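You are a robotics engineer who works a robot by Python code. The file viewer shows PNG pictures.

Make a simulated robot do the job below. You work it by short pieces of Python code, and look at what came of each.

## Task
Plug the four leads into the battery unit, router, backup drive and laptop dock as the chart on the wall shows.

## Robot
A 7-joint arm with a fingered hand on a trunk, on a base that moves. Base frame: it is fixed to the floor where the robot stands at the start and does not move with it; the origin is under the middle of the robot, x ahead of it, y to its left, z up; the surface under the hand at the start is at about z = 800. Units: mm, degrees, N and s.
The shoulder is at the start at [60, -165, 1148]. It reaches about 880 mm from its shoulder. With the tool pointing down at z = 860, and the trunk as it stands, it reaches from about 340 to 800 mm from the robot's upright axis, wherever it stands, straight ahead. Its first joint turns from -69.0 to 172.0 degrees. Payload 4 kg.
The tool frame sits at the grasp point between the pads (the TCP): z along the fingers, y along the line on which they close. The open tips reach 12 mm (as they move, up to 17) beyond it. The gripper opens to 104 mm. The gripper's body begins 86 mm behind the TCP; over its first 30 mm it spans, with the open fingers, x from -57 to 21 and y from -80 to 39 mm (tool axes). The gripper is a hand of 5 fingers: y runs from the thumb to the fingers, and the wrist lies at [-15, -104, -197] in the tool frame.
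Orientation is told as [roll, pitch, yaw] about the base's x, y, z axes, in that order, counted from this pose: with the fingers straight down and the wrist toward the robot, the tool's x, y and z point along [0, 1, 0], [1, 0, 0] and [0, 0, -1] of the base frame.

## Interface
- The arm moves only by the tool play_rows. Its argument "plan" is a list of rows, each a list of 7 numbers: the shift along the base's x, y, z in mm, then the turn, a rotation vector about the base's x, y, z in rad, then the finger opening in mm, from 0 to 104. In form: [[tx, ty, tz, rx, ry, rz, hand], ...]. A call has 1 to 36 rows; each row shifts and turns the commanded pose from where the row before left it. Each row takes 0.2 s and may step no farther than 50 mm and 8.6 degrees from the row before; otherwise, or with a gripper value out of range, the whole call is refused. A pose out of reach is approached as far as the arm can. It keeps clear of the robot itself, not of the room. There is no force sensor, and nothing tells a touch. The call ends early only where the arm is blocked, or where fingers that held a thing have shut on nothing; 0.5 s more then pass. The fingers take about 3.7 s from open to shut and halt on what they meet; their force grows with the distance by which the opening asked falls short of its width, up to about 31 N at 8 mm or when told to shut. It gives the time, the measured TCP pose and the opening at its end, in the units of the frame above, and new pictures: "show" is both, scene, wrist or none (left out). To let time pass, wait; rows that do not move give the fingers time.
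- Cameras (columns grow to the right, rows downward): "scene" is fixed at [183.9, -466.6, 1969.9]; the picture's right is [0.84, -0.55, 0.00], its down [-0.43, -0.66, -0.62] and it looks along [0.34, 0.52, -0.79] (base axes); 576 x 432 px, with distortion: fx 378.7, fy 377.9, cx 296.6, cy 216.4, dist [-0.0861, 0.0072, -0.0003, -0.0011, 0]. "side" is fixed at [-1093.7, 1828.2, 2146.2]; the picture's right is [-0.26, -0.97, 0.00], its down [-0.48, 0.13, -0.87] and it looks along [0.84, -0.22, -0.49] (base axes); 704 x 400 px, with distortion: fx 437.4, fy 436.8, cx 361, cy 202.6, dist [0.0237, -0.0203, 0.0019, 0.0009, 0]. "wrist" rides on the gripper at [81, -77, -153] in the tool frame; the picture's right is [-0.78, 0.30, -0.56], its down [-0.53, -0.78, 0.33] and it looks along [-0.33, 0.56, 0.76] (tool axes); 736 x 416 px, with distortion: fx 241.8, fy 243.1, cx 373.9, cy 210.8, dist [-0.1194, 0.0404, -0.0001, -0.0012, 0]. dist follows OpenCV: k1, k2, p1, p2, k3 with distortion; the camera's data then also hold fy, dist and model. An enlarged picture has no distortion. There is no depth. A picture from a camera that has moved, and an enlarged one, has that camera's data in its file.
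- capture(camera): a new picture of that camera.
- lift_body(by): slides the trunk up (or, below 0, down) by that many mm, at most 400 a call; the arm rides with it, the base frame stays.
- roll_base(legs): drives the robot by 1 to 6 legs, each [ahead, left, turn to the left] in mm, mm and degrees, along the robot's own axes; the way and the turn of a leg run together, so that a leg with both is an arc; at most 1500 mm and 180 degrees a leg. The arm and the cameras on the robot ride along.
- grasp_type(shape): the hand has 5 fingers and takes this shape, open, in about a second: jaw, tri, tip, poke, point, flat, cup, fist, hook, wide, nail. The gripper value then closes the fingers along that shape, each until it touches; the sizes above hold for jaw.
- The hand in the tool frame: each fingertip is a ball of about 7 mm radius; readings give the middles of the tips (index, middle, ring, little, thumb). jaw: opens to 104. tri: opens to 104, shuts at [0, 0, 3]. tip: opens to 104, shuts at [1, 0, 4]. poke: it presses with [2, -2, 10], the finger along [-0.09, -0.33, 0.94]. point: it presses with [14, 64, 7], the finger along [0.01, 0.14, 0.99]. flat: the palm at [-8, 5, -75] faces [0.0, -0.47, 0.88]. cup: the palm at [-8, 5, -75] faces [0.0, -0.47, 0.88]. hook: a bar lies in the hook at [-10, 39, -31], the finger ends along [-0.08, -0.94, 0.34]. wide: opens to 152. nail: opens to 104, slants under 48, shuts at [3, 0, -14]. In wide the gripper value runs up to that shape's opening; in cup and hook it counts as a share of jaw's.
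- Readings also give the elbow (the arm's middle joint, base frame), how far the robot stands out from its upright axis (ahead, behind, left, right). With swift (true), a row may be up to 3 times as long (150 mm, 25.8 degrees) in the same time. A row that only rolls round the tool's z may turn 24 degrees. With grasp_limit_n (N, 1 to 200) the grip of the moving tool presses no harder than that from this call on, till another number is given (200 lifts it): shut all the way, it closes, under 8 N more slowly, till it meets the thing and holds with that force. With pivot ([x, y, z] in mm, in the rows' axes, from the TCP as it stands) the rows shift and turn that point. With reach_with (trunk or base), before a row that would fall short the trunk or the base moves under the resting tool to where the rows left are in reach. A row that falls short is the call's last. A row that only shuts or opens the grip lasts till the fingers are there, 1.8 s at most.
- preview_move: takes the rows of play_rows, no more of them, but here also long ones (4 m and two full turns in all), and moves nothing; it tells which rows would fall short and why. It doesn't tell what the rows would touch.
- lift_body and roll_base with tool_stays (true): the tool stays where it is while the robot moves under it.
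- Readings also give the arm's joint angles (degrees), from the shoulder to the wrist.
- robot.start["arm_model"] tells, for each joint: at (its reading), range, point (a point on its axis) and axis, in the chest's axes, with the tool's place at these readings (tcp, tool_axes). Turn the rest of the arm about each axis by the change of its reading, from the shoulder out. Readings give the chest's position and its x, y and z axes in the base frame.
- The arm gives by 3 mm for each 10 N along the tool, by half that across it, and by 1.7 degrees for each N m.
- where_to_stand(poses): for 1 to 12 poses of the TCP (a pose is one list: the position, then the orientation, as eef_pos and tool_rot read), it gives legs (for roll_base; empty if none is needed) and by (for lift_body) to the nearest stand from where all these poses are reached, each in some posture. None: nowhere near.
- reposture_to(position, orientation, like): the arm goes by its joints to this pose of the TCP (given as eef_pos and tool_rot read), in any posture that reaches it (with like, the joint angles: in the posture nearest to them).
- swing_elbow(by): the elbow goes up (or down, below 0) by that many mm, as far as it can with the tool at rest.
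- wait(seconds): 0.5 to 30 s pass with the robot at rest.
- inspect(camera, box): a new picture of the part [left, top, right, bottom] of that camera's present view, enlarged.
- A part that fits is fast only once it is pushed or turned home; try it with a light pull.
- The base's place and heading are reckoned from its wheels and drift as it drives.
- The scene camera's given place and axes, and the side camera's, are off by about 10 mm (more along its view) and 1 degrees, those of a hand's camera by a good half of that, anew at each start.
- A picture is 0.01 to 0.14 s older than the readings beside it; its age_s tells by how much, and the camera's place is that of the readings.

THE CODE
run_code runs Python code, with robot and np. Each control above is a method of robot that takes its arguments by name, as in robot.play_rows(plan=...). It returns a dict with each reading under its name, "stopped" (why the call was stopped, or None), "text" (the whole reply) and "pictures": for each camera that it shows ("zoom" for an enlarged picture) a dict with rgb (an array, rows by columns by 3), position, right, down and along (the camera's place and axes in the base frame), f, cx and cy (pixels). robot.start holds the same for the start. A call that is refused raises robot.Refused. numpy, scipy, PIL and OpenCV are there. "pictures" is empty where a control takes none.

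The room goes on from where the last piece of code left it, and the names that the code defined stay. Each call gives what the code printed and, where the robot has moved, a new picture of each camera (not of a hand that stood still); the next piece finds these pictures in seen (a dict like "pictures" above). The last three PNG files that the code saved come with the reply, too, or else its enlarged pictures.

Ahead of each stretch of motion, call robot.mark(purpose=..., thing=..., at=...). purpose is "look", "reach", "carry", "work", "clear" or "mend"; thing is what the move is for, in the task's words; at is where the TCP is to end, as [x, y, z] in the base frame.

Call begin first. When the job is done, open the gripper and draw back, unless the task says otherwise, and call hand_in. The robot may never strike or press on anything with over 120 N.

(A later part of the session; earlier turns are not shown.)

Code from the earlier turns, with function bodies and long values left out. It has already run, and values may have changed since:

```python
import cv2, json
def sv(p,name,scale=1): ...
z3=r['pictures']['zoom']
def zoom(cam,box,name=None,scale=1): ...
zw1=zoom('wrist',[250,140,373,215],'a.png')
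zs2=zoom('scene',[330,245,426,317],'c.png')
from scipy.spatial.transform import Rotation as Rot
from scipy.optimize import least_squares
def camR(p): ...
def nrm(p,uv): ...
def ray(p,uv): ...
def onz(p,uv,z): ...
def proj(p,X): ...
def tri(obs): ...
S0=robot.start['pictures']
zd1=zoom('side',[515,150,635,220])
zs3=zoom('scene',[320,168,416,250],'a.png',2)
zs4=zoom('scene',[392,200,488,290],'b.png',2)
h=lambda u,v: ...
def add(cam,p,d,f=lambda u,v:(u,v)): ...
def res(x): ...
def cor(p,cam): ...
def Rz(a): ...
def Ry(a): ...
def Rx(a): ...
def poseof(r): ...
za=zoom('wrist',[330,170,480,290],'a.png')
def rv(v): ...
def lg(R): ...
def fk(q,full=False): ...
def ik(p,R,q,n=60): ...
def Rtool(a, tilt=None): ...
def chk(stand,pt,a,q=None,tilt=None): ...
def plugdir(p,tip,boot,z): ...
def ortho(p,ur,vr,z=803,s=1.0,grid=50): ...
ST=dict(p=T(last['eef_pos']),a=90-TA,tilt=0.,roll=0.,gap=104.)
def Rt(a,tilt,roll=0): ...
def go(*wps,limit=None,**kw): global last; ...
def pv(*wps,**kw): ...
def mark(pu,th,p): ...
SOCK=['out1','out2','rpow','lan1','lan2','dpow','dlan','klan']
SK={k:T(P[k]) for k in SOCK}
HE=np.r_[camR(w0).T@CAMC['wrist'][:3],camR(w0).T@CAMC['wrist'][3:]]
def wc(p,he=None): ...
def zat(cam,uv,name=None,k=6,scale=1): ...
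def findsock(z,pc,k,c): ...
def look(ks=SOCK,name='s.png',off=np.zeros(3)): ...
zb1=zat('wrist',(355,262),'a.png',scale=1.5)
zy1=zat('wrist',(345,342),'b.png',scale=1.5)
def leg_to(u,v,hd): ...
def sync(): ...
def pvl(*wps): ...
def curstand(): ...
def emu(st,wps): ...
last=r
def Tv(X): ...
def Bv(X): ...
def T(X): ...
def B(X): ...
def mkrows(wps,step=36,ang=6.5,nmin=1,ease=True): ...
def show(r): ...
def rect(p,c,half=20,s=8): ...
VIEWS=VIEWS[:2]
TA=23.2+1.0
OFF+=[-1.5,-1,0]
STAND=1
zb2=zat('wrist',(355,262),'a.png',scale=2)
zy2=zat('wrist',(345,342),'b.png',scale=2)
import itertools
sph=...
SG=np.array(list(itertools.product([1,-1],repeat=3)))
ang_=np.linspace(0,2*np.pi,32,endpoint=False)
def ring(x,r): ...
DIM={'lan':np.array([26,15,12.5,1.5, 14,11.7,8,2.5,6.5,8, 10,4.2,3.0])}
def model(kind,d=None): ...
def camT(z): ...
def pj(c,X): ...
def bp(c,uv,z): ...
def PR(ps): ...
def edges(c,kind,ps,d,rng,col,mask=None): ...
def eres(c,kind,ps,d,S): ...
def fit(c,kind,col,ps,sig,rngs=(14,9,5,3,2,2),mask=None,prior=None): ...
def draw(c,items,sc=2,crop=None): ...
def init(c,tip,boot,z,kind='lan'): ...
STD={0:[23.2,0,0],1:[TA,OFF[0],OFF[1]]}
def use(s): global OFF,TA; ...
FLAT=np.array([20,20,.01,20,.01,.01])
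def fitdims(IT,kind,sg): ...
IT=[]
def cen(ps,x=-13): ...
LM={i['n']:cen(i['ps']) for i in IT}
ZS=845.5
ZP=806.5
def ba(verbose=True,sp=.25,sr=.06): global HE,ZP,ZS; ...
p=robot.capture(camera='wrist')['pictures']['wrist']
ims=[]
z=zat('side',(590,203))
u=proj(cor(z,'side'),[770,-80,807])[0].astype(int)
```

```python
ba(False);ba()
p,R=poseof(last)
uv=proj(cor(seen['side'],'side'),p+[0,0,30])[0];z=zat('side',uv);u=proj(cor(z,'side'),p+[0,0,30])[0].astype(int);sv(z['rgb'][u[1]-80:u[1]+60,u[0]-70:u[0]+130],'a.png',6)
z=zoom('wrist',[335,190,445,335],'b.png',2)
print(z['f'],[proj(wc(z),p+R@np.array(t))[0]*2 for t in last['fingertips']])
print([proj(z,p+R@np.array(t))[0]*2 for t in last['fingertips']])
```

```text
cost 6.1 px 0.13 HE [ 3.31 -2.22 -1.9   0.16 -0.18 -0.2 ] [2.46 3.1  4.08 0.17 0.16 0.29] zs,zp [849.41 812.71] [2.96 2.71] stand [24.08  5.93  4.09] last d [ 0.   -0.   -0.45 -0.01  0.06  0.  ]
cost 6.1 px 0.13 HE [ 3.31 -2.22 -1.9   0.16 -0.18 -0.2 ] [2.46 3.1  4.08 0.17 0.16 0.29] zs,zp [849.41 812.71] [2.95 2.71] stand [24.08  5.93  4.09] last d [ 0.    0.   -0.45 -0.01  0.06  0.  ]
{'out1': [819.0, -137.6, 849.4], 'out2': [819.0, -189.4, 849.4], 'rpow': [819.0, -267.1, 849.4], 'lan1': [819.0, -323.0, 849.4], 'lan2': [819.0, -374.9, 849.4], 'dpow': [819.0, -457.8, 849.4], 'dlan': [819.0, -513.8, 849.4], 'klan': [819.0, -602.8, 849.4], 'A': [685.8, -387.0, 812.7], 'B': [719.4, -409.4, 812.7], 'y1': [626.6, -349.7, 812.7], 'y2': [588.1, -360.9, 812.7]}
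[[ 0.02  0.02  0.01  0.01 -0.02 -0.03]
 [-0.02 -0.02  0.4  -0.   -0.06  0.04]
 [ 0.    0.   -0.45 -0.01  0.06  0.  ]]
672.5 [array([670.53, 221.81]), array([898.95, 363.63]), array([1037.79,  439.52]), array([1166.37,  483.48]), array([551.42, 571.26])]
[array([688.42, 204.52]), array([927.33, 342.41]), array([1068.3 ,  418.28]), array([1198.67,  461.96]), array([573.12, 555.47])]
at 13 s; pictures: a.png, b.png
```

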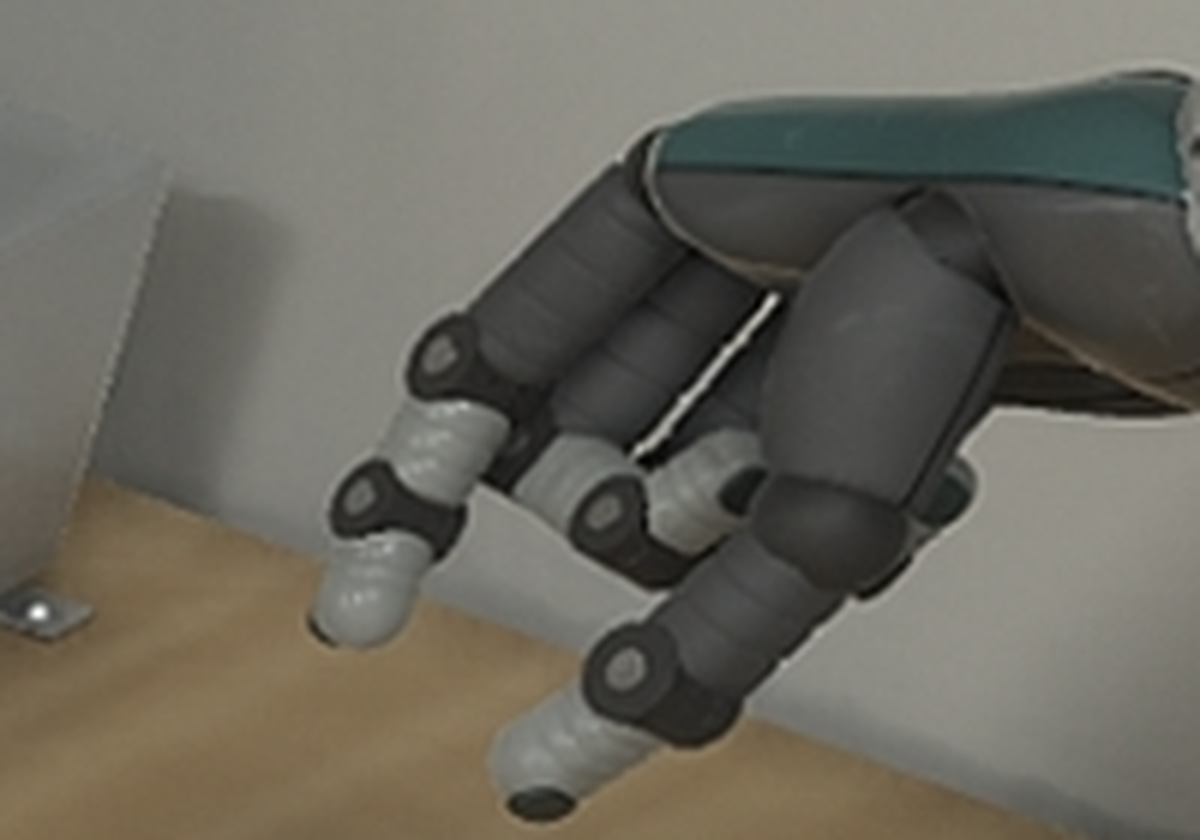

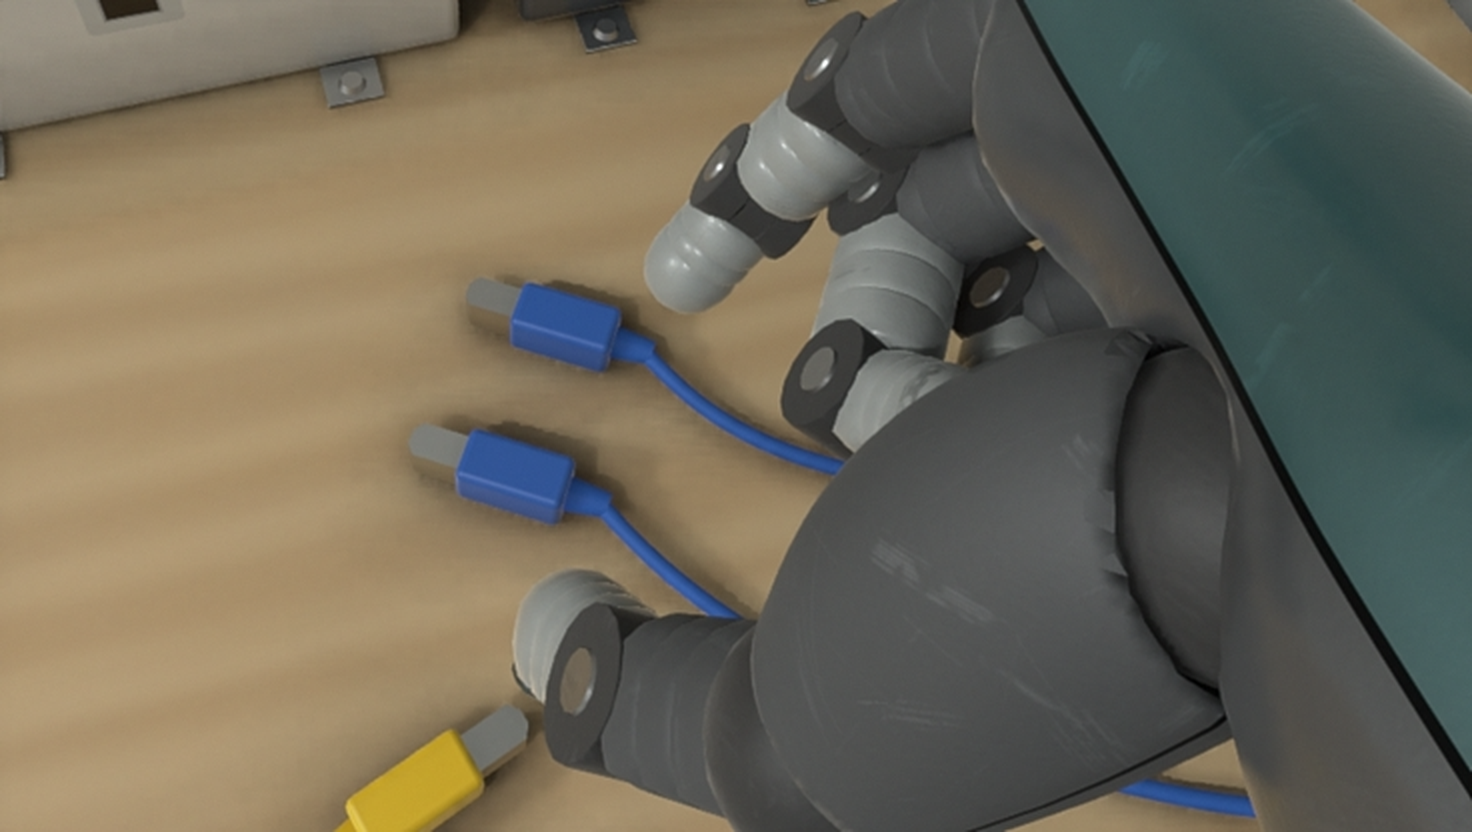

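```python
acc=[]
for r_,pc in [(robot.start,S0['wrist']),(last,seen['wrist'])]:
    p,R=poseof(r_);acc.append((R.T@(pc['position']-p),R.T@camR(pc)));print(acc[-1][0],acc[-1][1].round(4).tolist())
TTC=np.mean([a[0] for a in acc],0);RTC=Rot.from_matrix([a[1] for a in acc]).mean().as_matrix()
def ball(z,c0,r0,a0,a1,dbg=None):
    g=cv2.GaussianBlur(z['rgb'].astype('f4'),(0,0),.8);c=np.array(c0,float);r=r0
    for rng in (10,5):
        A=np.radians(np.linspace(a0,a1,60));D=np.c_[np.cos(A),np.sin(A)];ts=np.arange(r-rng,r+rng,.25)
        Q=(c+ts[None,:,None]*D[:,None]).astype('f4');pr=cv2.remap(g,Q[...,0],Q[...,1],cv2.INTER_LINEAR)[...,2]
        b=(pr[:,:-6]-pr[:,6:]).argmax(1)+3;pts=Q[np.arange(60),b]
        s=least_squares(lambda x:np.linalg.norm(pts-x[:2],axis=1)-x[2],np.r_[c,r],loss='cauchy');c=s.x[:2];r=s.x[2]
    n=nrm(z,pts);n/=np.linalg.norm(n,axis=1)[:,None]
    def f(x):
        d=np.r_[x[:2],1];return (np.arccos(n@d/np.linalg.norm(d))-x[2])*z['f']
    s=least_squares(f,np.r_[nrm(z,c)[0,:2],r/z['f']],loss='cauchy',x_scale=1e-3)
    return np.r_[s.x[:2],1],s.x[2],c,np.median(abs(s.fun))
TIPS=[]
for z_,c0,r0,a0,a1,t in [(za,(317,133),24,70,240,[1.2,58.5,2.2]),(zb1,(533,64),47,50,220,[0.1,25.6,3.8]),(zb2,(536,66),47,50,220,[-0.3,27.8,3.9])]:
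    n,al,c,e=ball(z_,c0,r0,a0,a1);Y=(np.array(t)-TTC)@RTC;print(n.round(4).tolist(),al*np.linalg.norm(Y),c,e,'offset',Y[:2]-n[:2]*Y[2]);TIPS.append((np.array(t),n))
zt=zat('wrist',(365,300),'a.png',scale=2)
```

```text
[  79.87  -76.37 -152.73] [[-0.7759, -0.5344, -0.3353], [0.295, -0.7772, 0.5559], [-0.5576, 0.3324, 0.7607]]
[  82.09  -79.32 -154.18] [[-0.7766, -0.5336, -0.3349], [0.2934, -0.7768, 0.5573], [-0.5575, 0.3346, 0.7598]]
[0.0714, -0.0092, 1.0] 6.3566088412345945 [315.51 133.01] 0.6656557898914889 offset [-0.52 -9.39]
[0.0299, 0.1123, 1.0] 6.208525692398332 [527.48  65.26] 0.4457413947981895 offset [-0.57 -7.67]
[0.0332, 0.1133, 1.0] 6.449527623752787 [532.11  66.76] 0.330204069683302 offset [-0.39 -9.51]
at 13 s; pictures: a.png
```

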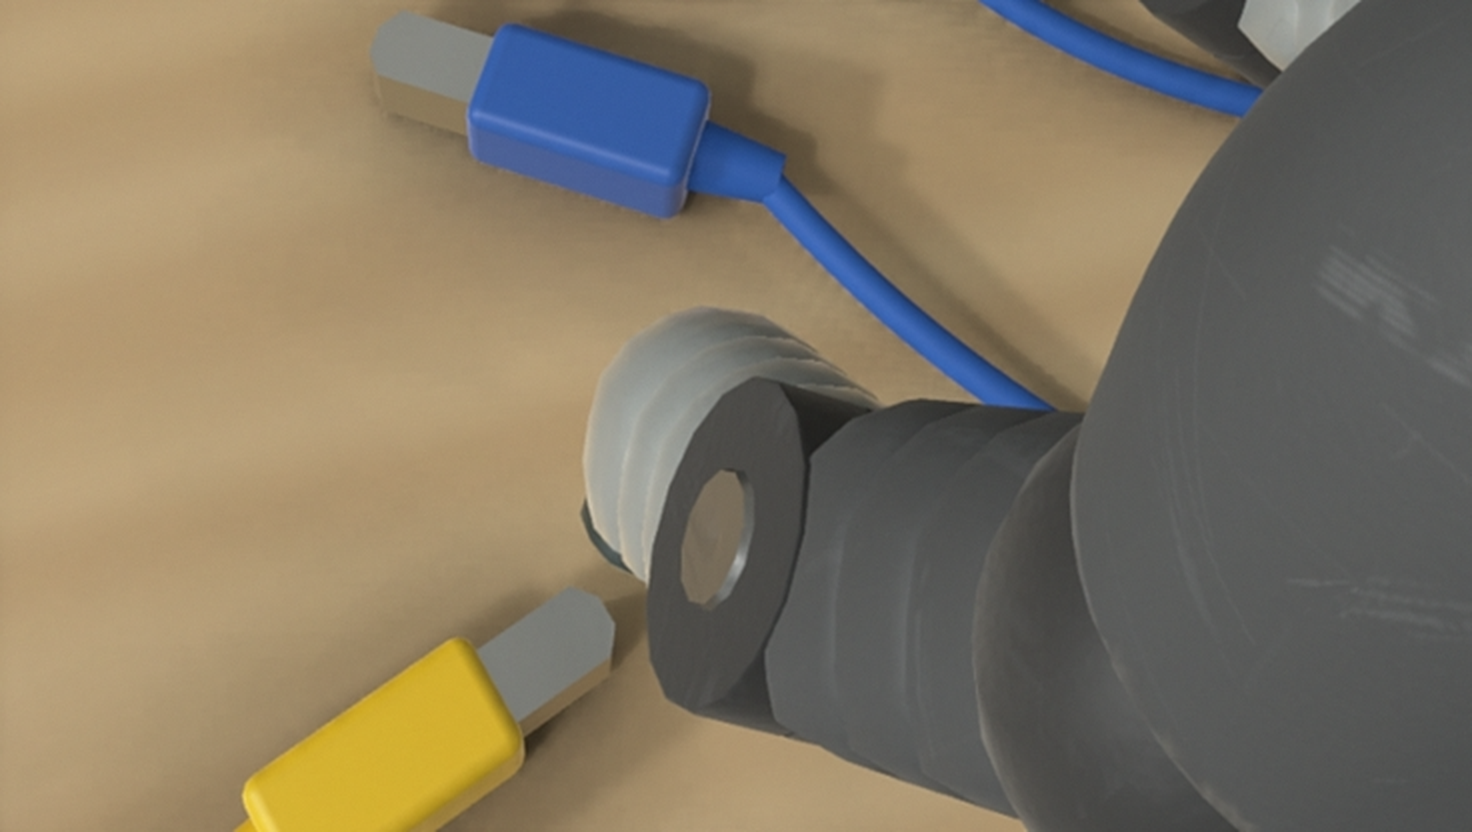

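```python
for i in range(3):
    r=robot.capture(camera='wrist');print({k:v for k,v in r.items() if k!='pictures'},r['pictures']['wrist']['position'])
print(seen['wrist']['position'],zb2['position'],zt['position'],last['eef_pos'],last['tool_rot'])
print(S0['wrist']['position'],z3['position'],za['position'])
for r_,pc in [(dict(eef_pos=[538.4,-152.7,1094.1],tool_rot=[.1,.1,0]),za),(dict(eef_pos=[751.5,-104.9,949.0],tool_rot=[30.1,.3,-12.9]),zb1),(last,zb2)]:
    p,R=poseof(r_);print(R.T@(pc['position']-p))
for r_ in (robot.start,last):
    C=np.array(r_['chest axes']).T;p,R=fk(r_['joint angles']);print(C@p+r_['chest position']-r_['eef_pos'])
```

```text
{'stopped': None, 'text': 'taken', 'taken': ''} [ 674.1  -89.2 1123.4]
{'stopped': None, 'text': 'taken', 'taken': ''} [ 674.1  -89.2 1123.4]
{'stopped': None, 'text': 'taken', 'taken': ''} [ 674.1  -89.2 1123.4]
[ 674.1  -89.2 1123.4] [ 674.1  -89.2 1123.4] [ 674.1  -89.2 1123.4] [751.9, -98.7, 948.3] [30.2, 0.4, -11.8]
[ 462.   -72.  1247.1] [ 462.   -72.  1247.1] [ 461.5  -72.  1248.5]
[  80.97  -77.17 -154.12]
[  80.26  -76.46 -154.14]
[  82.09  -79.32 -154.18]
[-2.82  0.83 -0.19]
[-4.9   1.81  1.44]
at 13 s; pictures: none, as the robot has not moved
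```

```python
TTC=np.array([81,-77.2,-153.4])
def ba(verbose=False,sp=.7,sr=.06):
    global HE,ZS,ZP
    sts=sorted(STD);ln=sorted(LM);nv=len(VIEWS)
    x0=np.r_[HE,ZS,ZP,np.concatenate([STD[s] for s in sts]),np.concatenate([SK[k] for k in SOCK]+[LM[k] for k in ln]),np.concatenate([v.get('d',np.zeros(6)) for v in VIEWS])]
    def un(x):
        a=8+3*len(sts);b=a+3*(8+len(ln))
        return x[:6],x[6],x[7],dict(zip(sts,x[8:a].reshape(-1,3))),dict(zip(SOCK+ln,x[a:b].reshape(-1,3))),x[b:].reshape(-1,6)
    def f(x):
        he,zs,zp,sd,pts,dv=un(x);r=[];Rh=rv(np.radians(he[3:]));RS={s:rv([0,0,-np.radians(sd[s][0])]) for s in sts}
        for v,d in zip(VIEWS,dv):
            s=sd[v['stand']];Rs=RS[v['stand']];o=Rs@(v['pos']+v['R']@he[:3])+[s[1],s[2],0]+d[:3];R=rv(np.radians(d[3:]))@Rs@v['R']@Rh
            if v['ob']:
                Y=(np.array([pts[k] for k in v['ob']])-o)@R
                r.append(((Y[:,:2]/Y[:,2:]-np.array(list(v['ob'].values()))[:,:2])*1400/.4).ravel())
        f.n=sum(len(a) for a in r)
        for t,n,*dep in TIPS:
            Y=((t-TTC)@RTC-he[:3])@Rh;r.append((Y[:2]-n[:2]*Y[2])/.8)
            if dep: r.append([(Y[2]-dep[0])/.8])
        r+=[(dv[:,:3]/sp).ravel(),(dv[:,3:]/sr).ravel(),he[:3]/5,he[3:]/.5,[(pts['lan1'][1]+323)/.1]]
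        r+=[[(pts[k][0]-819)/.05,(pts[k][2]-zs)/.05] for k in SOCK]+[[(pts[k][2]-zp)/.15] for k in ['A','B','y1','y2']]
        return np.concatenate(r)
    s=least_squares(f,x0,x_scale='jac',max_nfev=12);he,zs,zp,sd,pts,dv=un(s.x);sg=np.sqrt(np.diag(np.linalg.pinv(s.jac.T@s.jac)))
    pB=B(ST['p']);aB=ST['a']+TA
    HE=he.copy();ZS=zs;ZP=zp
    for k in sts: STD[k]=list(sd[k])
    for k in SOCK: SK[k]=pts[k].copy()
    for k in ln: LM[k]=pts[k].copy()
    for v,d in zip(VIEWS,dv): v['d']=d.copy()
    use(STAND);ST['p']=T(pB);ST['a']=aB-TA
    print('cost',round(s.cost,1),'px',round(.4*np.sqrt(np.mean(s.fun[:f.n]**2)),2),'max',round(.4*abs(s.fun[:f.n]).max(),2),'HE',HE,sg[:6],'zs,zp',s.x[6:8],sg[6:8],'stand',np.array(STD[STAND]),'last d',dv[-1])
    if verbose: print({k:pts[k].round(1).tolist() for k in pts});print(dv)
ba(True)
def camT(z,v=None):
    v=VIEWS[-1] if v is None else v
    d=v.get('d',np.zeros(6)) if np.allclose(v['pos'],z['position']) else np.zeros(6)
    c=wc(z);return dict(rgb=z['rgb'],o=T(c['position'])+d[:3],R=rv(np.radians(d[3:]))@Rz(-TA)@camR(c),f=z['f'],c=np.array([z['cx'],z['cy']]))
for i in IT:
    use(i['st']);i['c']=camT(i['z'],VIEWS[i['vi']]);ps=i['ps'];ps[:3]=LM[i['n']]+PR(ps)[:,0]*13
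use(1);fitdims(IT,'lan',1.)
for i in IT: print(i['vi'],i['n'],i['ps'])
print(ST)
```

```text
cost 9.4 px 0.11 max 0.37 HE [-0.25 -7.27  1.1   0.24 -0.05  0.09] [0.7  0.71 2.87 0.14 0.13 0.21] zs,zp [850.6  813.19] [2.96 2.91] stand [23.78 -2.62 -0.43] last d [-0.    0.   -0.83 -0.03  0.03 -0.  ]
{'out1': [819.0, -138.2, 850.6], 'out2': [819.0, -189.8, 850.6], 'rpow': [819.0, -267.3, 850.6], 'lan1': [819.0, -323.0, 850.6], 'lan2': [819.0, -374.7, 850.6], 'dpow': [819.0, -457.3, 850.6], 'dlan': [819.0, -513.1, 850.6], 'klan': [819.0, -601.9, 850.6], 'A': [686.6, -386.9, 813.2], 'B': [720.1, -409.2, 813.2], 'y1': [627.4, -349.6, 813.2], 'y2': [589.0, -360.7, 813.2]}
[[ 0.21 -0.16  0.45  0.02 -0.04 -0.08]
 [-0.21  0.16  0.38 -0.01 -0.01  0.08]
 [-0.    0.   -0.83 -0.03  0.03 -0.  ]]
[26.11 13.06 14.82  2.14 12.95  8.08 11.63  2.03  3.19 10.23  9.9   4.15  2.93] 0.02704224510009558
0 A [ 693.76 -376.22  813.17   55.64    0.     -0.  ]
0 B [ 727.29 -398.53  813.18   55.93    0.      0.  ]
0 y1 [ 630.92 -362.    813.19  -73.92   -0.      0.  ]
0 y2 [ 592.65 -373.11  813.23  -73.9    -0.      0.  ]
1 A [ 693.83 -376.23  813.17   55.67    0.      0.  ]
1 B [ 727.37 -398.48  813.18   55.95    0.     -0.  ]
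1 y1 [ 630.94 -361.95  813.19  -73.81   -0.     -0.  ]
1 y2 [ 592.57 -373.08  813.23  -73.79   -0.      0.  ]
2 A [ 693.84 -376.23  813.17   55.65    0.     -0.  ]
2 B [ 727.36 -398.5   813.18   55.91    0.     -0.  ]
2 y1 [ 630.94 -361.95  813.19  -73.8    -0.     -0.  ]
2 y2 [ 592.57 -373.1   813.23  -73.84   -0.      0.  ]
{'p': array([ 645.66, -393.91,  948.3 ]), 'a': np.float64(54.421759394992634), 'tilt': np.float64(30.20000000000001), 'roll': np.float64(0.4000000000000006), 'gap': np.float64(40.0)}
at 13 s; pictures: none, as the robot has not moved
```

```python
PL={i['n']:i['ps'].copy() for i in IT}
DIM['lan']=np.array([26.1,13.05,14.85,2.1,12.95,8.05,11.65,2.05,3.2,11.65,9.9,4.15,2.93])
FX={}
def camF(z,cam):
    o,R=FX[cam];return dict(rgb=z['rgb'],o=o,R=R,f=z['f'],c=np.array([z['cx'],z['cy']]))
def asP(c):
    R=Rz(TA)@c['R'];return dict(rgb=c['rgb'],position=B(c['o']),right=R[:,0],down=R[:,1],along=R[:,2],f=c['f'],cx=c['c'][0],cy=c['c'][1])
for cam,L_ in [('side',[(zd1,SOCK,['A','B','y1','y2'])]),('scene',[(zs3,SOCK[:5],[]),(zs4,SOCK[5:],[]),(zs2,[],['A','B','y2'])])]:
    q=cor(S0[cam],cam);o0=q['position']@Rz(23.2)+[0,0,5.5];Rr=Rz(-23.2)@camR(q);FX[cam]=(o0,Rr)
    for it in range(2):
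        ob=[]
        for z,ks,pl in L_:
            c=camF(z,cam)
            for k in ks:
                u2,im,mv,inf=findsock(z,asP(c),k,SK[k])
                if u2 is not None: ob.append((SK[k],(u2-c['c'])/c['f']))
            for n in pl:
                ps,*inf=fit(c,'lan','blue' if n in 'AB' else 'yellow',PL[n],np.array([9,9,.01,.01,.01,.01]),rngs=(6,4,2,2));ob.append((cen(PL[n]),(pj(c,cen(ps))-c['c'])/c['f']))
        Xs=np.array([o[0] for o in ob]);ns=np.array([o[1] for o in ob])
        def f(x):
            Y=(Xs-o0-x[:3])@(rv(np.radians(x[3:]))@Rr);return np.r_[((Y[:,:2]/Y[:,2:]-ns)*2400/.3).ravel(),x[:3]/10,x[3:]/.5]
        s=least_squares(f,np.zeros(6),x_scale='jac');FX[cam]=(o0+s.x[:3],rv(np.radians(s.x[3:]))@Rr);print(cam,len(ob),s.x,.3*np.sqrt(np.mean(s.fun[:-6]**2)))
def zF(cam,X):
    o,R=FX[cam];q=dict(S0[cam]);q['position']=o;q['right'],q['down'],q['along']=R.T
    return camF(zat(cam,proj(q,X)[0]),cam)
def toolT(c):
    Rn=c['R']@rv(np.radians(HE[3:])).T;on=c['o']-Rn@HE[:3];R=Rn@RTC.T;return on-R@TTC,R
def over(c,X,balls=(),items=(),sc=8,wh=(140,100),gam=1):
    u=pj(c,X);x0=int(np.clip(u[0]-wh[0]/2,0,c['rgb'].shape[1]-wh[0]));y0=int(np.clip(u[1]-wh[1]/2,0,c['rgb'].shape[0]-wh[1]))
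    c2=dict(c,rgb=(255*(c['rgb'][y0:y0+wh[1],x0:x0+wh[0]]/255.)**gam).astype('u1'),c=c['c']-[x0,y0]);im=draw(c2,items,sc)
    for b,r_ in balls:
        d=b-c['o'];d/=np.linalg.norm(d);e1=np.cross(d,[0,0,1.]);e1/=np.linalg.norm(e1);e2=np.cross(d,e1)
        q=(pj(c2,b+r_*(np.cos(ang_)[:,None]*e1+np.sin(ang_)[:,None]*e2))+.5)*sc-.5
        cv2.polylines(im,[(q*16).astype('i4')],True,(255,0,0),1,cv2.LINE_AA,4)
    return im
p,R=toolT(camT(zb2));print(p,ST['p'])
bl=[(p+R@[0,27.3,3.9],6.5),(p+R@[-.4,-28.3,3.6],8)]
sv(over(zF('side',p),p,bl,sc=12,wh=(100,64)),'a.png')
sv(over(zF('scene',p),p,bl,sc=6,wh=(180,120)),'b.png')
sv(over(camT(zt),bl[1][0],bl,sc=3,wh=(300,240)),'c.png')
```

```text
side 12 [17.19 -8.81 17.25  0.17  0.71  0.03] 0.3391439525544837
side 12 [18.4  -9.19 17.66  0.17  0.75  0.03] 0.3666861248494382
scene 11 [-0.84  7.71 -7.58 -0.18 -0.19 -0.22] 0.10759543342149891
scene 11 [-0.44  7.83 -7.24 -0.18 -0.17 -0.23] 0.10593639369927632
[ 644.31 -392.39  948.76] [ 645.66 -393.91  948.3 ]
at 13 s; pictures: a.png, b.png, c.png
```

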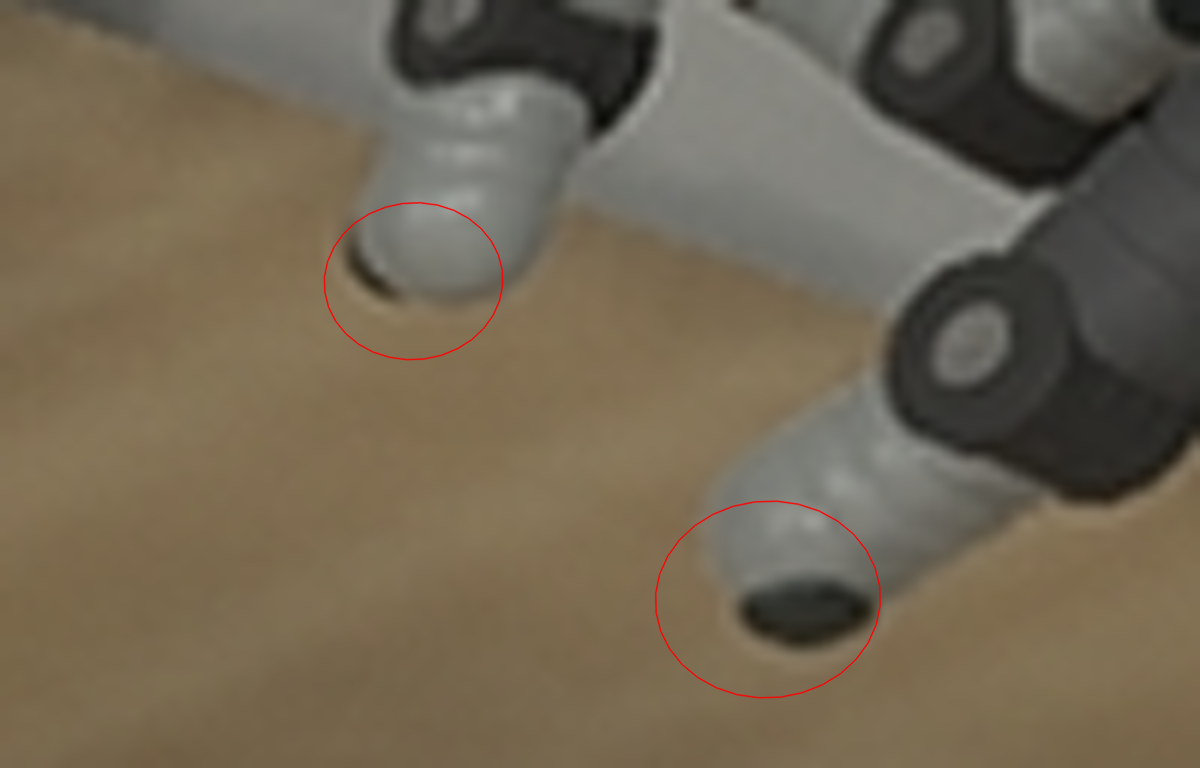

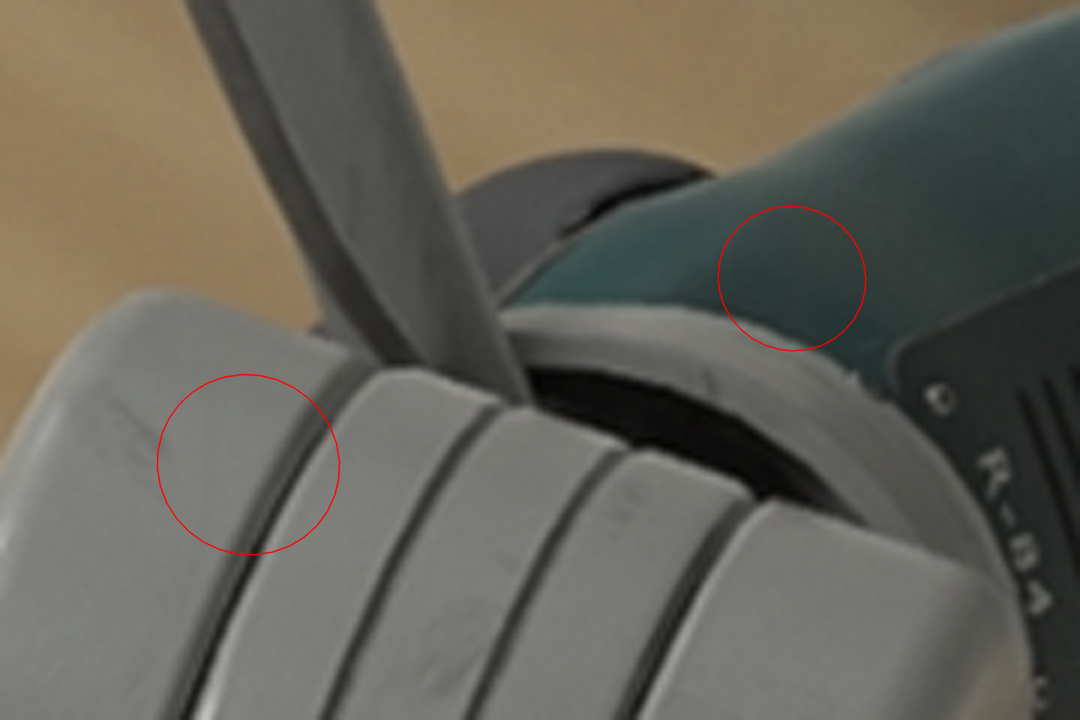

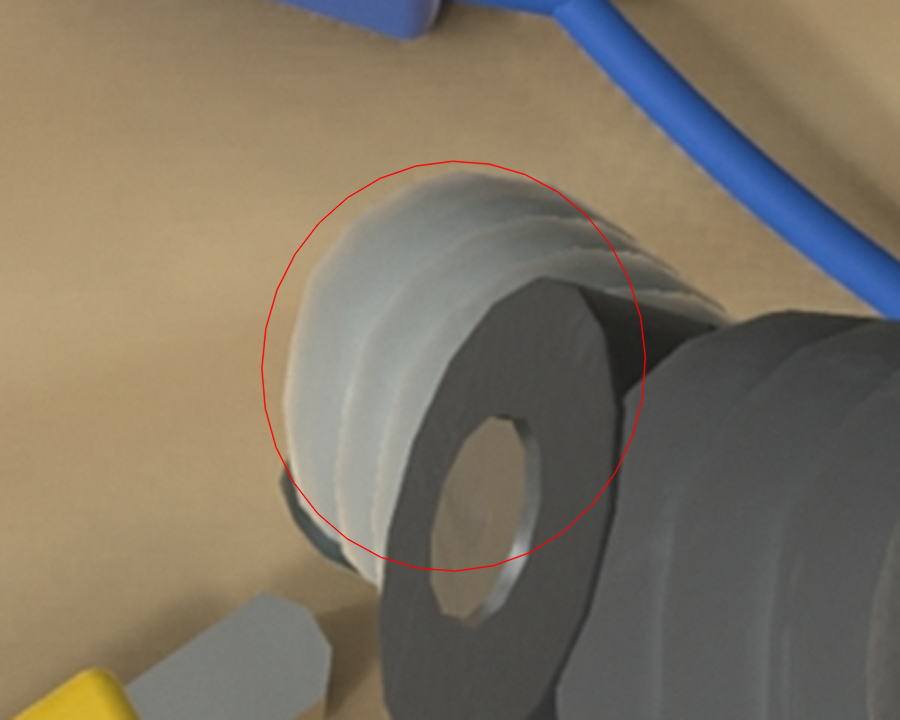

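```python
c=zF('side',p);u=pj(c,p);uv=np.array([int(u[0]-50),int(u[1]-32)])+(np.array([447,222])+.5)/12-.5
cw=camT(zb2);n=TIPS[2][1]
X,e=tri([(asP(c),uv),(asP(cw),n[:2]*cw['f']+cw['c'])]);Y=(T(X)-cw['o'])@cw['R'];print(T(X),e,Y)
TIPS[2]=(np.array([0,27.3,3.9]),n,Y[2])
def replug():
    for n in PL: PL[n][:3]=LM[n]+PR(PL[n])[:,0]*13
ba(True);replug();print(PL,ST)
def RT(a,tilt,roll=0): return Rz(-TA)@Rt(a,tilt,roll)
def itip(g): return np.array([0,g/2+7,3.9])
def at_index(X,a,tilt,roll,g): return dict(p=np.array(X)-RT(a,tilt,roll)@itip(g),a=a,tilt=tilt,roll=roll,gap=g)
def loc(ps,x,y,z): return ps[:3]+Rz(ps[3])@[x,y,z]
ps=PL['A'];w=at_index(loc(ps,-13,2,7.4+6.5+7),ps[3],30,10,27);print(w)
if abs(ZP-807.5)<2:
    pv(w);mark('reach','blue lead plug',w['p']);go(w,step=30)
    VIEWS.append(look(name=None))
```

```text
[ 664.97 -404.96  951.8 ] [0.87, 0.87] [  6.17  21.47 196.49]
cost 12.4 px 0.12 max 0.4 HE [ 0.38 -6.65  7.73  0.29 -0.18 -0.09] [0.61 0.67 0.77 0.13 0.12 0.2 ] zs,zp [844.63 807.38] [1.62 1.64] stand [24.   -4.28  3.81] last d [-0.    0.   -0.81 -0.01  0.03  0.  ]
{'out1': [819.0, -138.0, 844.6], 'out2': [819.0, -189.7, 844.6], 'rpow': [819.0, -267.2, 844.6], 'lan1': [819.0, -323.0, 844.6], 'lan2': [819.0, -374.8, 844.6], 'dpow': [819.0, -457.4, 844.6], 'dlan': [819.0, -513.3, 844.6], 'klan': [819.0, -602.2, 844.6], 'A': [686.3, -387.0, 807.4], 'B': [719.9, -409.2, 807.4], 'y1': [627.1, -349.6, 807.4], 'y2': [588.7, -360.8, 807.4]}
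[[ 0.5   0.42  0.37 -0.   -0.06 -0.05]
 [-0.5  -0.42  0.44 -0.   -0.    0.07]
 [-0.    0.   -0.81 -0.01  0.03  0.  ]]
{'A': array([ 693.68, -376.22,  807.35,   55.65,    0.  ,   -0.  ]), 'B': array([ 727.23, -398.48,  807.36,   55.91,    0.  ,   -0.  ]), 'y1': array([ 630.74, -362.13,  807.38,  -73.8 ,   -0.  ,   -0.  ]), 'y2': array([ 592.36, -373.31,  807.41,  -73.84,   -0.  ,    0.  ])} {'p': array([ 642.47, -392.17,  948.3 ]), 'a': np.float64(54.2003482126283), 'tilt': np.float64(30.20000000000001), 'roll': np.float64(0.4000000000000006), 'gap': np.float64(40.0)}
{'p': array([ 667.41, -376.37,  835.14]), 'a': np.float64(55.6451482301647), 'tilt': 30, 'roll': 10, 'gap': 27}
5 rows: every row is in reach
fingertips at the last pose, as now bent (base frame): [[792.0, -76.0, 828.0], [762.0, -104.0, 872.0], [756.0, -121.0, 872.0], [752.0, -134.0, 872.0], [738.0, -67.0, 837.0]]
t 14.8 stop None | tcpT [ 665.74 -375.82  834.2 ] err [-1.67  0.55 -0.94] rerr [ 0.   -0.   -0.24] gap 26.4 
  q [-19.7, 47.3, 26.0, 98.8, 50.9, -57.3, 52.0] elbow [ 219. -429.  998.] chest z 1213.9 tips [-0.5, 20.3, 4.3] [0.0, -20.3, 3.1]
out1 0.95 d [ 0.    1.29 -1.87] size [6.78 6.66]
out2 0.95 d [ 0.    1.02 -1.68] size [6.77 6.66]
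rpow 0.95 d [ 0.    0.68 -1.36] size [6.76 6.64]
lan1 0.93 d [ 0.    0.69 -1.19] size [12.86  8.87]
lan2 0.93 d [ 0.    0.69 -0.94] size [12.86  8.87]
dpow 0.95 d [ 0.    0.94 -0.68] size [6.71 6.6 ]
dlan 0.93 d [ 0.    1.27 -0.42] size [12.73  8.83]
klan 0.93 d [ 0.    1.96 -0.1 ] size [12.7   8.77]
at 15 s; pictures: scene, wrist, side, 095_zoom.png, 096_zoom.png, 097_zoom.png
```

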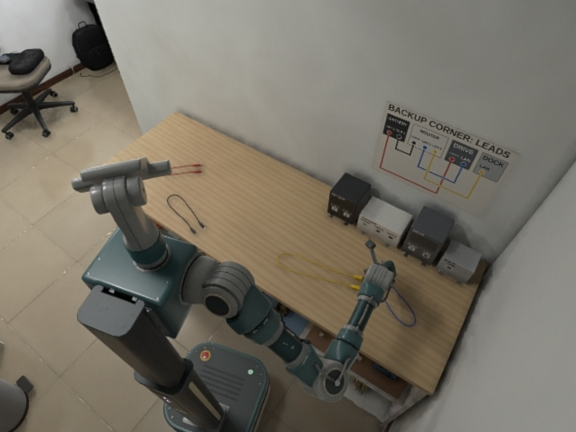

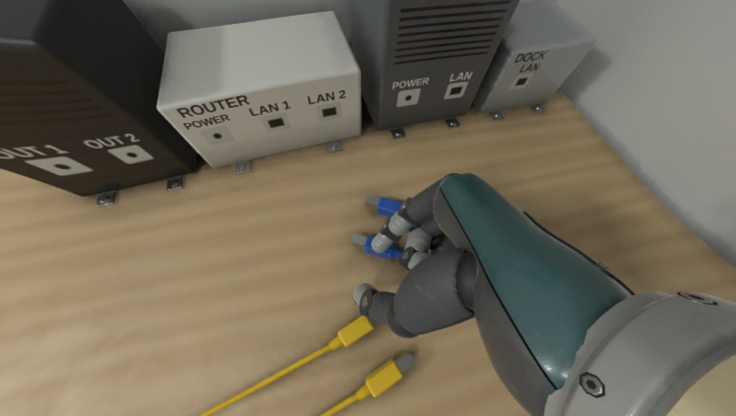

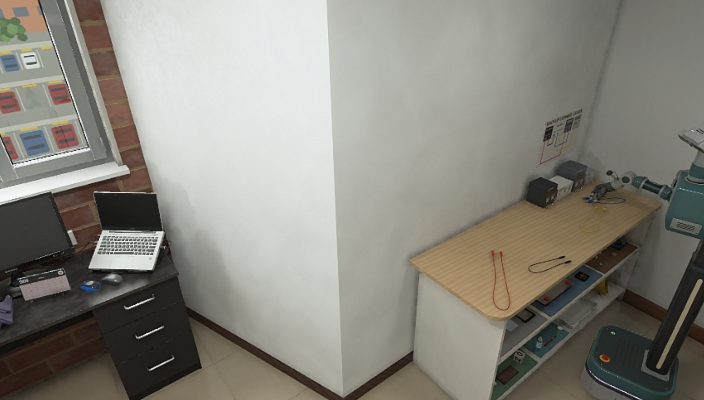

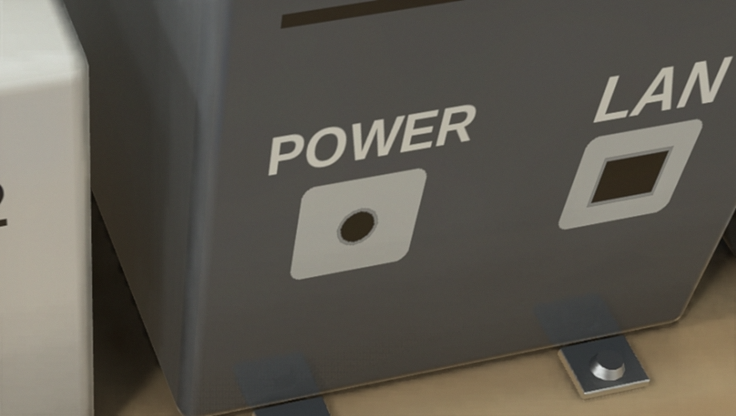

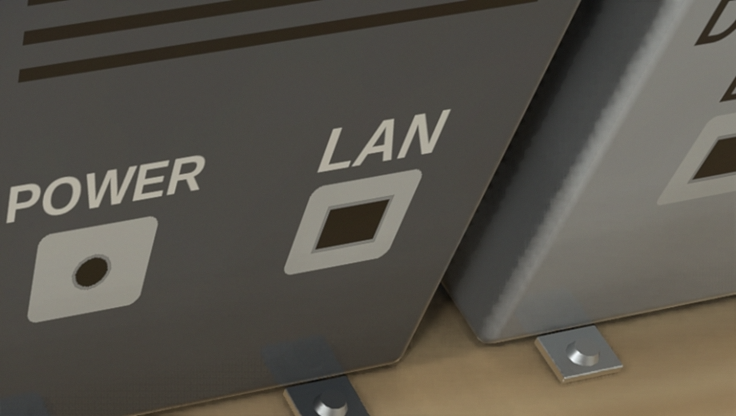

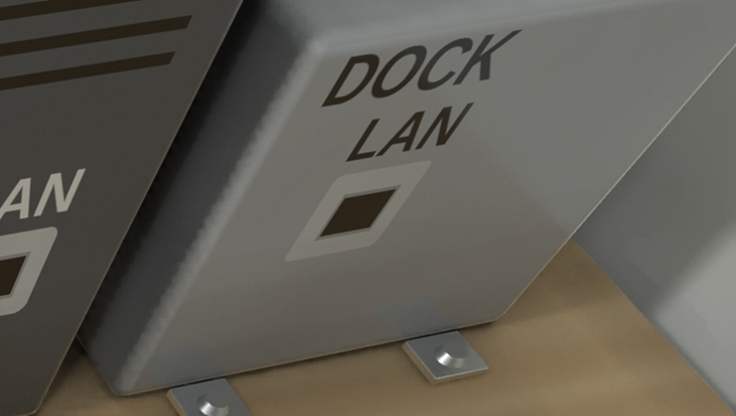

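```python
def zW(X,k=6):
    p=robot.capture(camera='wrist')['pictures']['wrist'];return zat('wrist',proj(wc(p),B(X))[0],k=k)
def addplugs(ns):
    for n in ns:
        z=zW(LM[n]);c=camT(z);ps,*inf=fit(c,'lan','blue' if n in 'AB' else 'yellow',PL[n],FLAT,rngs=(16,9,5,3,2,2));print(n,ps-PL[n],inf[:2])
        if inf[0]>50 and inf[1]<.6: VIEWS[-1]['ob'][n]=nrm(z,pj(c,cen(ps)))[0]
ba();replug();addplugs(['A','B','y1','y2']);ba(True);replug()
FXOB={}
def refx():
  for cam,L_ in [('side',[(zd1,SOCK,['A','B','y1','y2'])]),('scene',[(zs3,SOCK[:5],[]),(zs4,SOCK[5:],[]),(zs2,[],['A','B','y2'])])]:
    q=cor(S0[cam],cam);o0=q['position']@Rz(23.2);Rr=Rz(-23.2)@camR(q)
    if cam not in FXOB:
        FX[cam]=(FX[cam][0]+[0,0,ZS-850.6],FX[cam][1]);ob={}
        for z,ks,pl in L_:
            c=camF(z,cam)
            for k in ks:
                u2,im,mv,inf=findsock(z,asP(c),k,SK[k])
                if u2 is not None: ob[k]=(u2-c['c'])/c['f']
            for n in pl:
                ps,*inf=fit(c,'lan','blue' if n in 'AB' else 'yellow',PL[n],np.array([9,9,.01,.01,.01,.01]),rngs=(6,4,2,2));ob[n]=(pj(c,cen(ps))-c['c'])/c['f']
        FXOB[cam]=ob
    Xs=np.array([{**SK,**LM}[k] for k in FXOB[cam]]);ns=np.array(list(FXOB[cam].values()))
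    def f(x):
        Y=(Xs-o0-x[:3])@(rv(np.radians(x[3:]))@Rr);return np.r_[((Y[:,:2]/Y[:,2:]-ns)*2400/.3).ravel(),x[:3]/10,x[3:]/.5]
    s=least_squares(f,np.zeros(6),x_scale='jac');FX[cam]=(o0+s.x[:3],rv(np.radians(s.x[3:]))@Rr);print(cam,s.x,.3*np.sqrt(np.mean(s.fun[:-6]**2)))
refx()
z=zW(LM['A']);c=camT(z);p,R=toolT(c);print('tool',p,p-ST['p'])
bl=[(p+R@itip(26.6),6.5),(p+R@[0,-20.6,3.6],7.5)];print('index rel plug',(bl[0][0]-PL['A'][:3])@Rz(PL['A'][3]))
sv(over(zF('side',p),p,bl,[('lan',PL['A'])],sc=10,wh=(120,80)),'a.png')
sv(over(c,bl[0][0],bl,[('lan',PL['A'])],sc=2,wh=(600,400)),'b.png')
```

```text
cost 15.8 px 0.12 max 0.4 HE [ 0.55 -6.45  7.7   0.33 -0.24 -0.15] [0.58 0.65 0.77 0.13 0.11 0.19] zs,zp [843.59 806.3 ] [1.27 1.33] stand [24.17 -3.8   5.58] last d [-0.03 -0.06  0.52  0.03 -0.01 -0.09]
A [-0.07  0.03  0.   -0.01  0.    0.  ] [267, 0.24]
B [-0.    0.02 -0.   -0.01  0.    0.  ] [209, 0.22]
y1 [-0.04  0.16  0.   -0.05 -0.   -0.  ] [249, 0.23]
y2 [ 0.02  0.13  0.    0.02 -0.    0.  ] [386, 0.24]
cost 17.1 px 0.13 max 0.41 HE [ 0.46 -6.54  7.7   0.3  -0.21 -0.21] [0.56 0.6  0.76 0.11 0.1  0.17] zs,zp [843.38 806.34] [1.26 1.32] stand [24.24 -3.35  6.5 ] last d [-0.05 -0.19  0.48  0.05 -0.   -0.08]
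{'out1': [819.0, -137.5, 843.4], 'out2': [819.0, -189.3, 843.4], 'rpow': [819.0, -267.1, 843.4], 'lan1': [819.0, -323.0, 843.4], 'lan2': [819.0, -375.0, 843.4], 'dpow': [819.0, -457.9, 843.4], 'dlan': [819.0, -514.0, 843.4], 'klan': [819.0, -603.2, 843.4], 'A': [685.8, -387.0, 806.3], 'B': [719.5, -409.4, 806.3], 'y1': [626.5, -349.6, 806.4], 'y2': [588.0, -360.7, 806.4]}
[[ 0.33  0.43  0.53 -0.03 -0.06 -0.05]
 [-0.33 -0.43  0.11 -0.02  0.    0.07]
 [ 0.05  0.19 -1.12 -0.03  0.03  0.08]
 [-0.05 -0.19  0.48  0.05 -0.   -0.08]]
side [18.31  0.07 22.15  0.14  0.89  0.02] 0.3540678704103564
scene [-0.45  8.83 -1.3  -0.24  0.01 -0.27] 0.1976697944322233
tool [ 665.02 -374.69  835.35] [-1.71  1.81  0.21]
index rel plug [-12.71   4.68  22.16]
at 15 s; pictures: a.png, b.png
```

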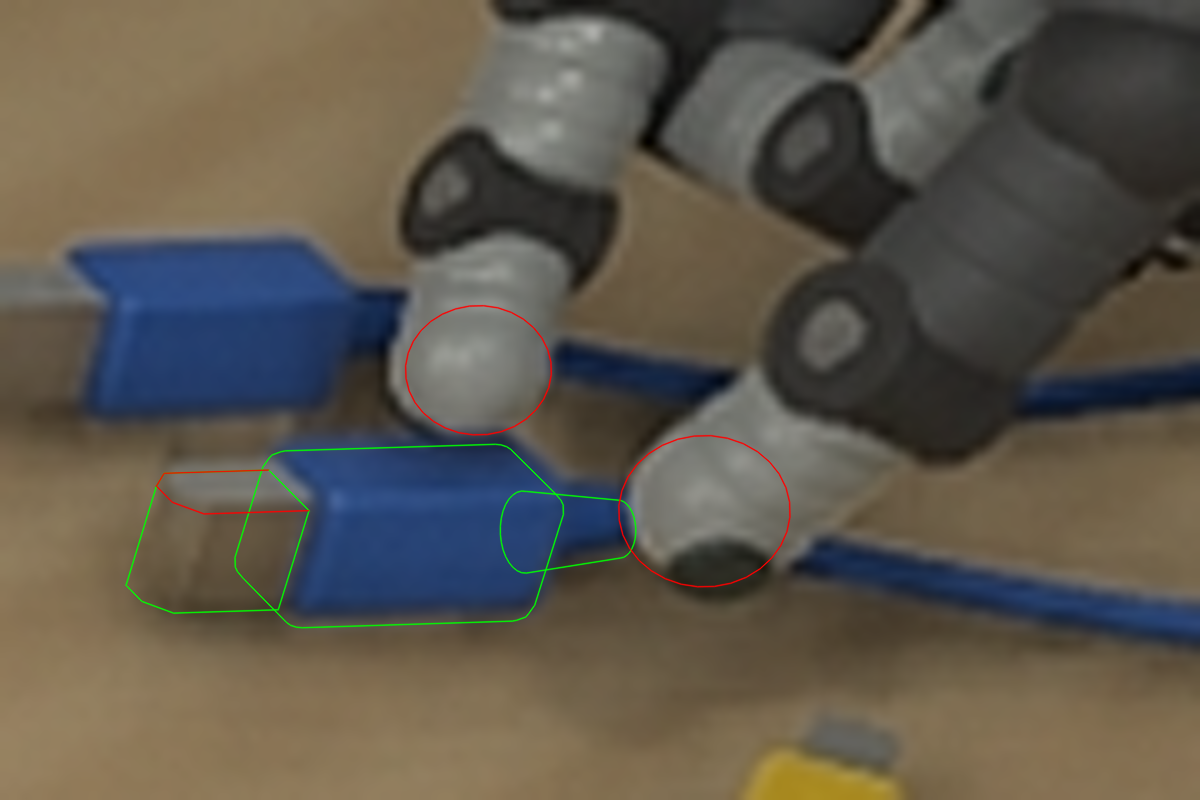

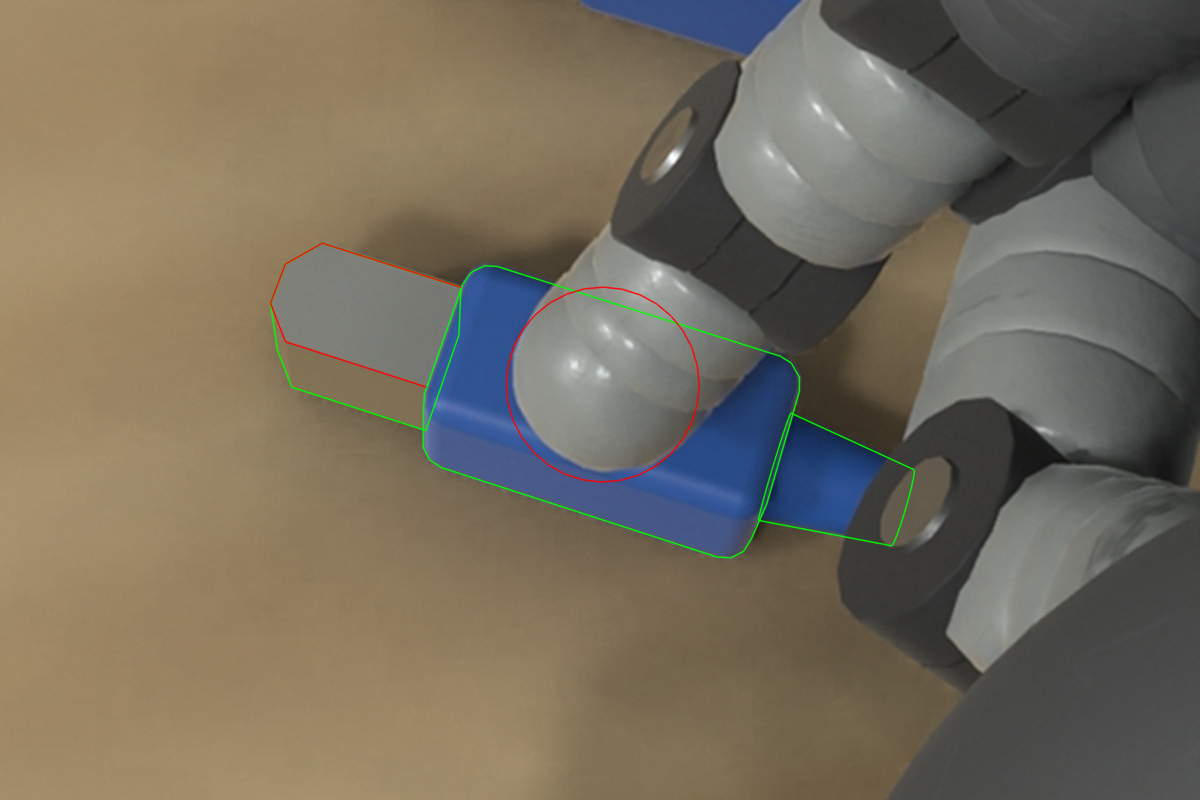

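```python
def rel(a,x,y,z): return ST['p']+Rz(a)@[x,y,z]
a=PL['A'][3]
W=[dict(p=rel(a,0,-1.2,-7.6)),dict(p=rel(a,0,0,-8.3)),dict(p=rel(a,0,7.5,-7.7)),dict(p=rel(a,0,12,-8.2)),dict(p=rel(a,0,16.5,-9.2))]
mark('work','blue lead plug',W[-1]['p'])
go(*W,step=3.2)
z=zW(LM['A']+Rz(a)@[0,8,0]);sv(z,'a.png',1.5)
sv(over(zF('side',LM['A']),LM['A'],sc=7,wh=(140,90)),'b.png')
```

```text
t 17.3 stop None | tcpT [ 650.29 -365.89  824.7 ] err [-2.83  1.3  -1.24] rerr [ 0.   -0.   -0.24] gap 28.2 
  q [-22.6, 45.9, 26.3, 101.5, 49.3, -56.2, 53.6] elbow [ 204. -430.  994.] chest z 1213.3 tips [0.2, 21.6, 3.5] [0.0, -20.3, 3.1]
at 17 s; pictures: scene, wrist, side, a.png, b.png
```

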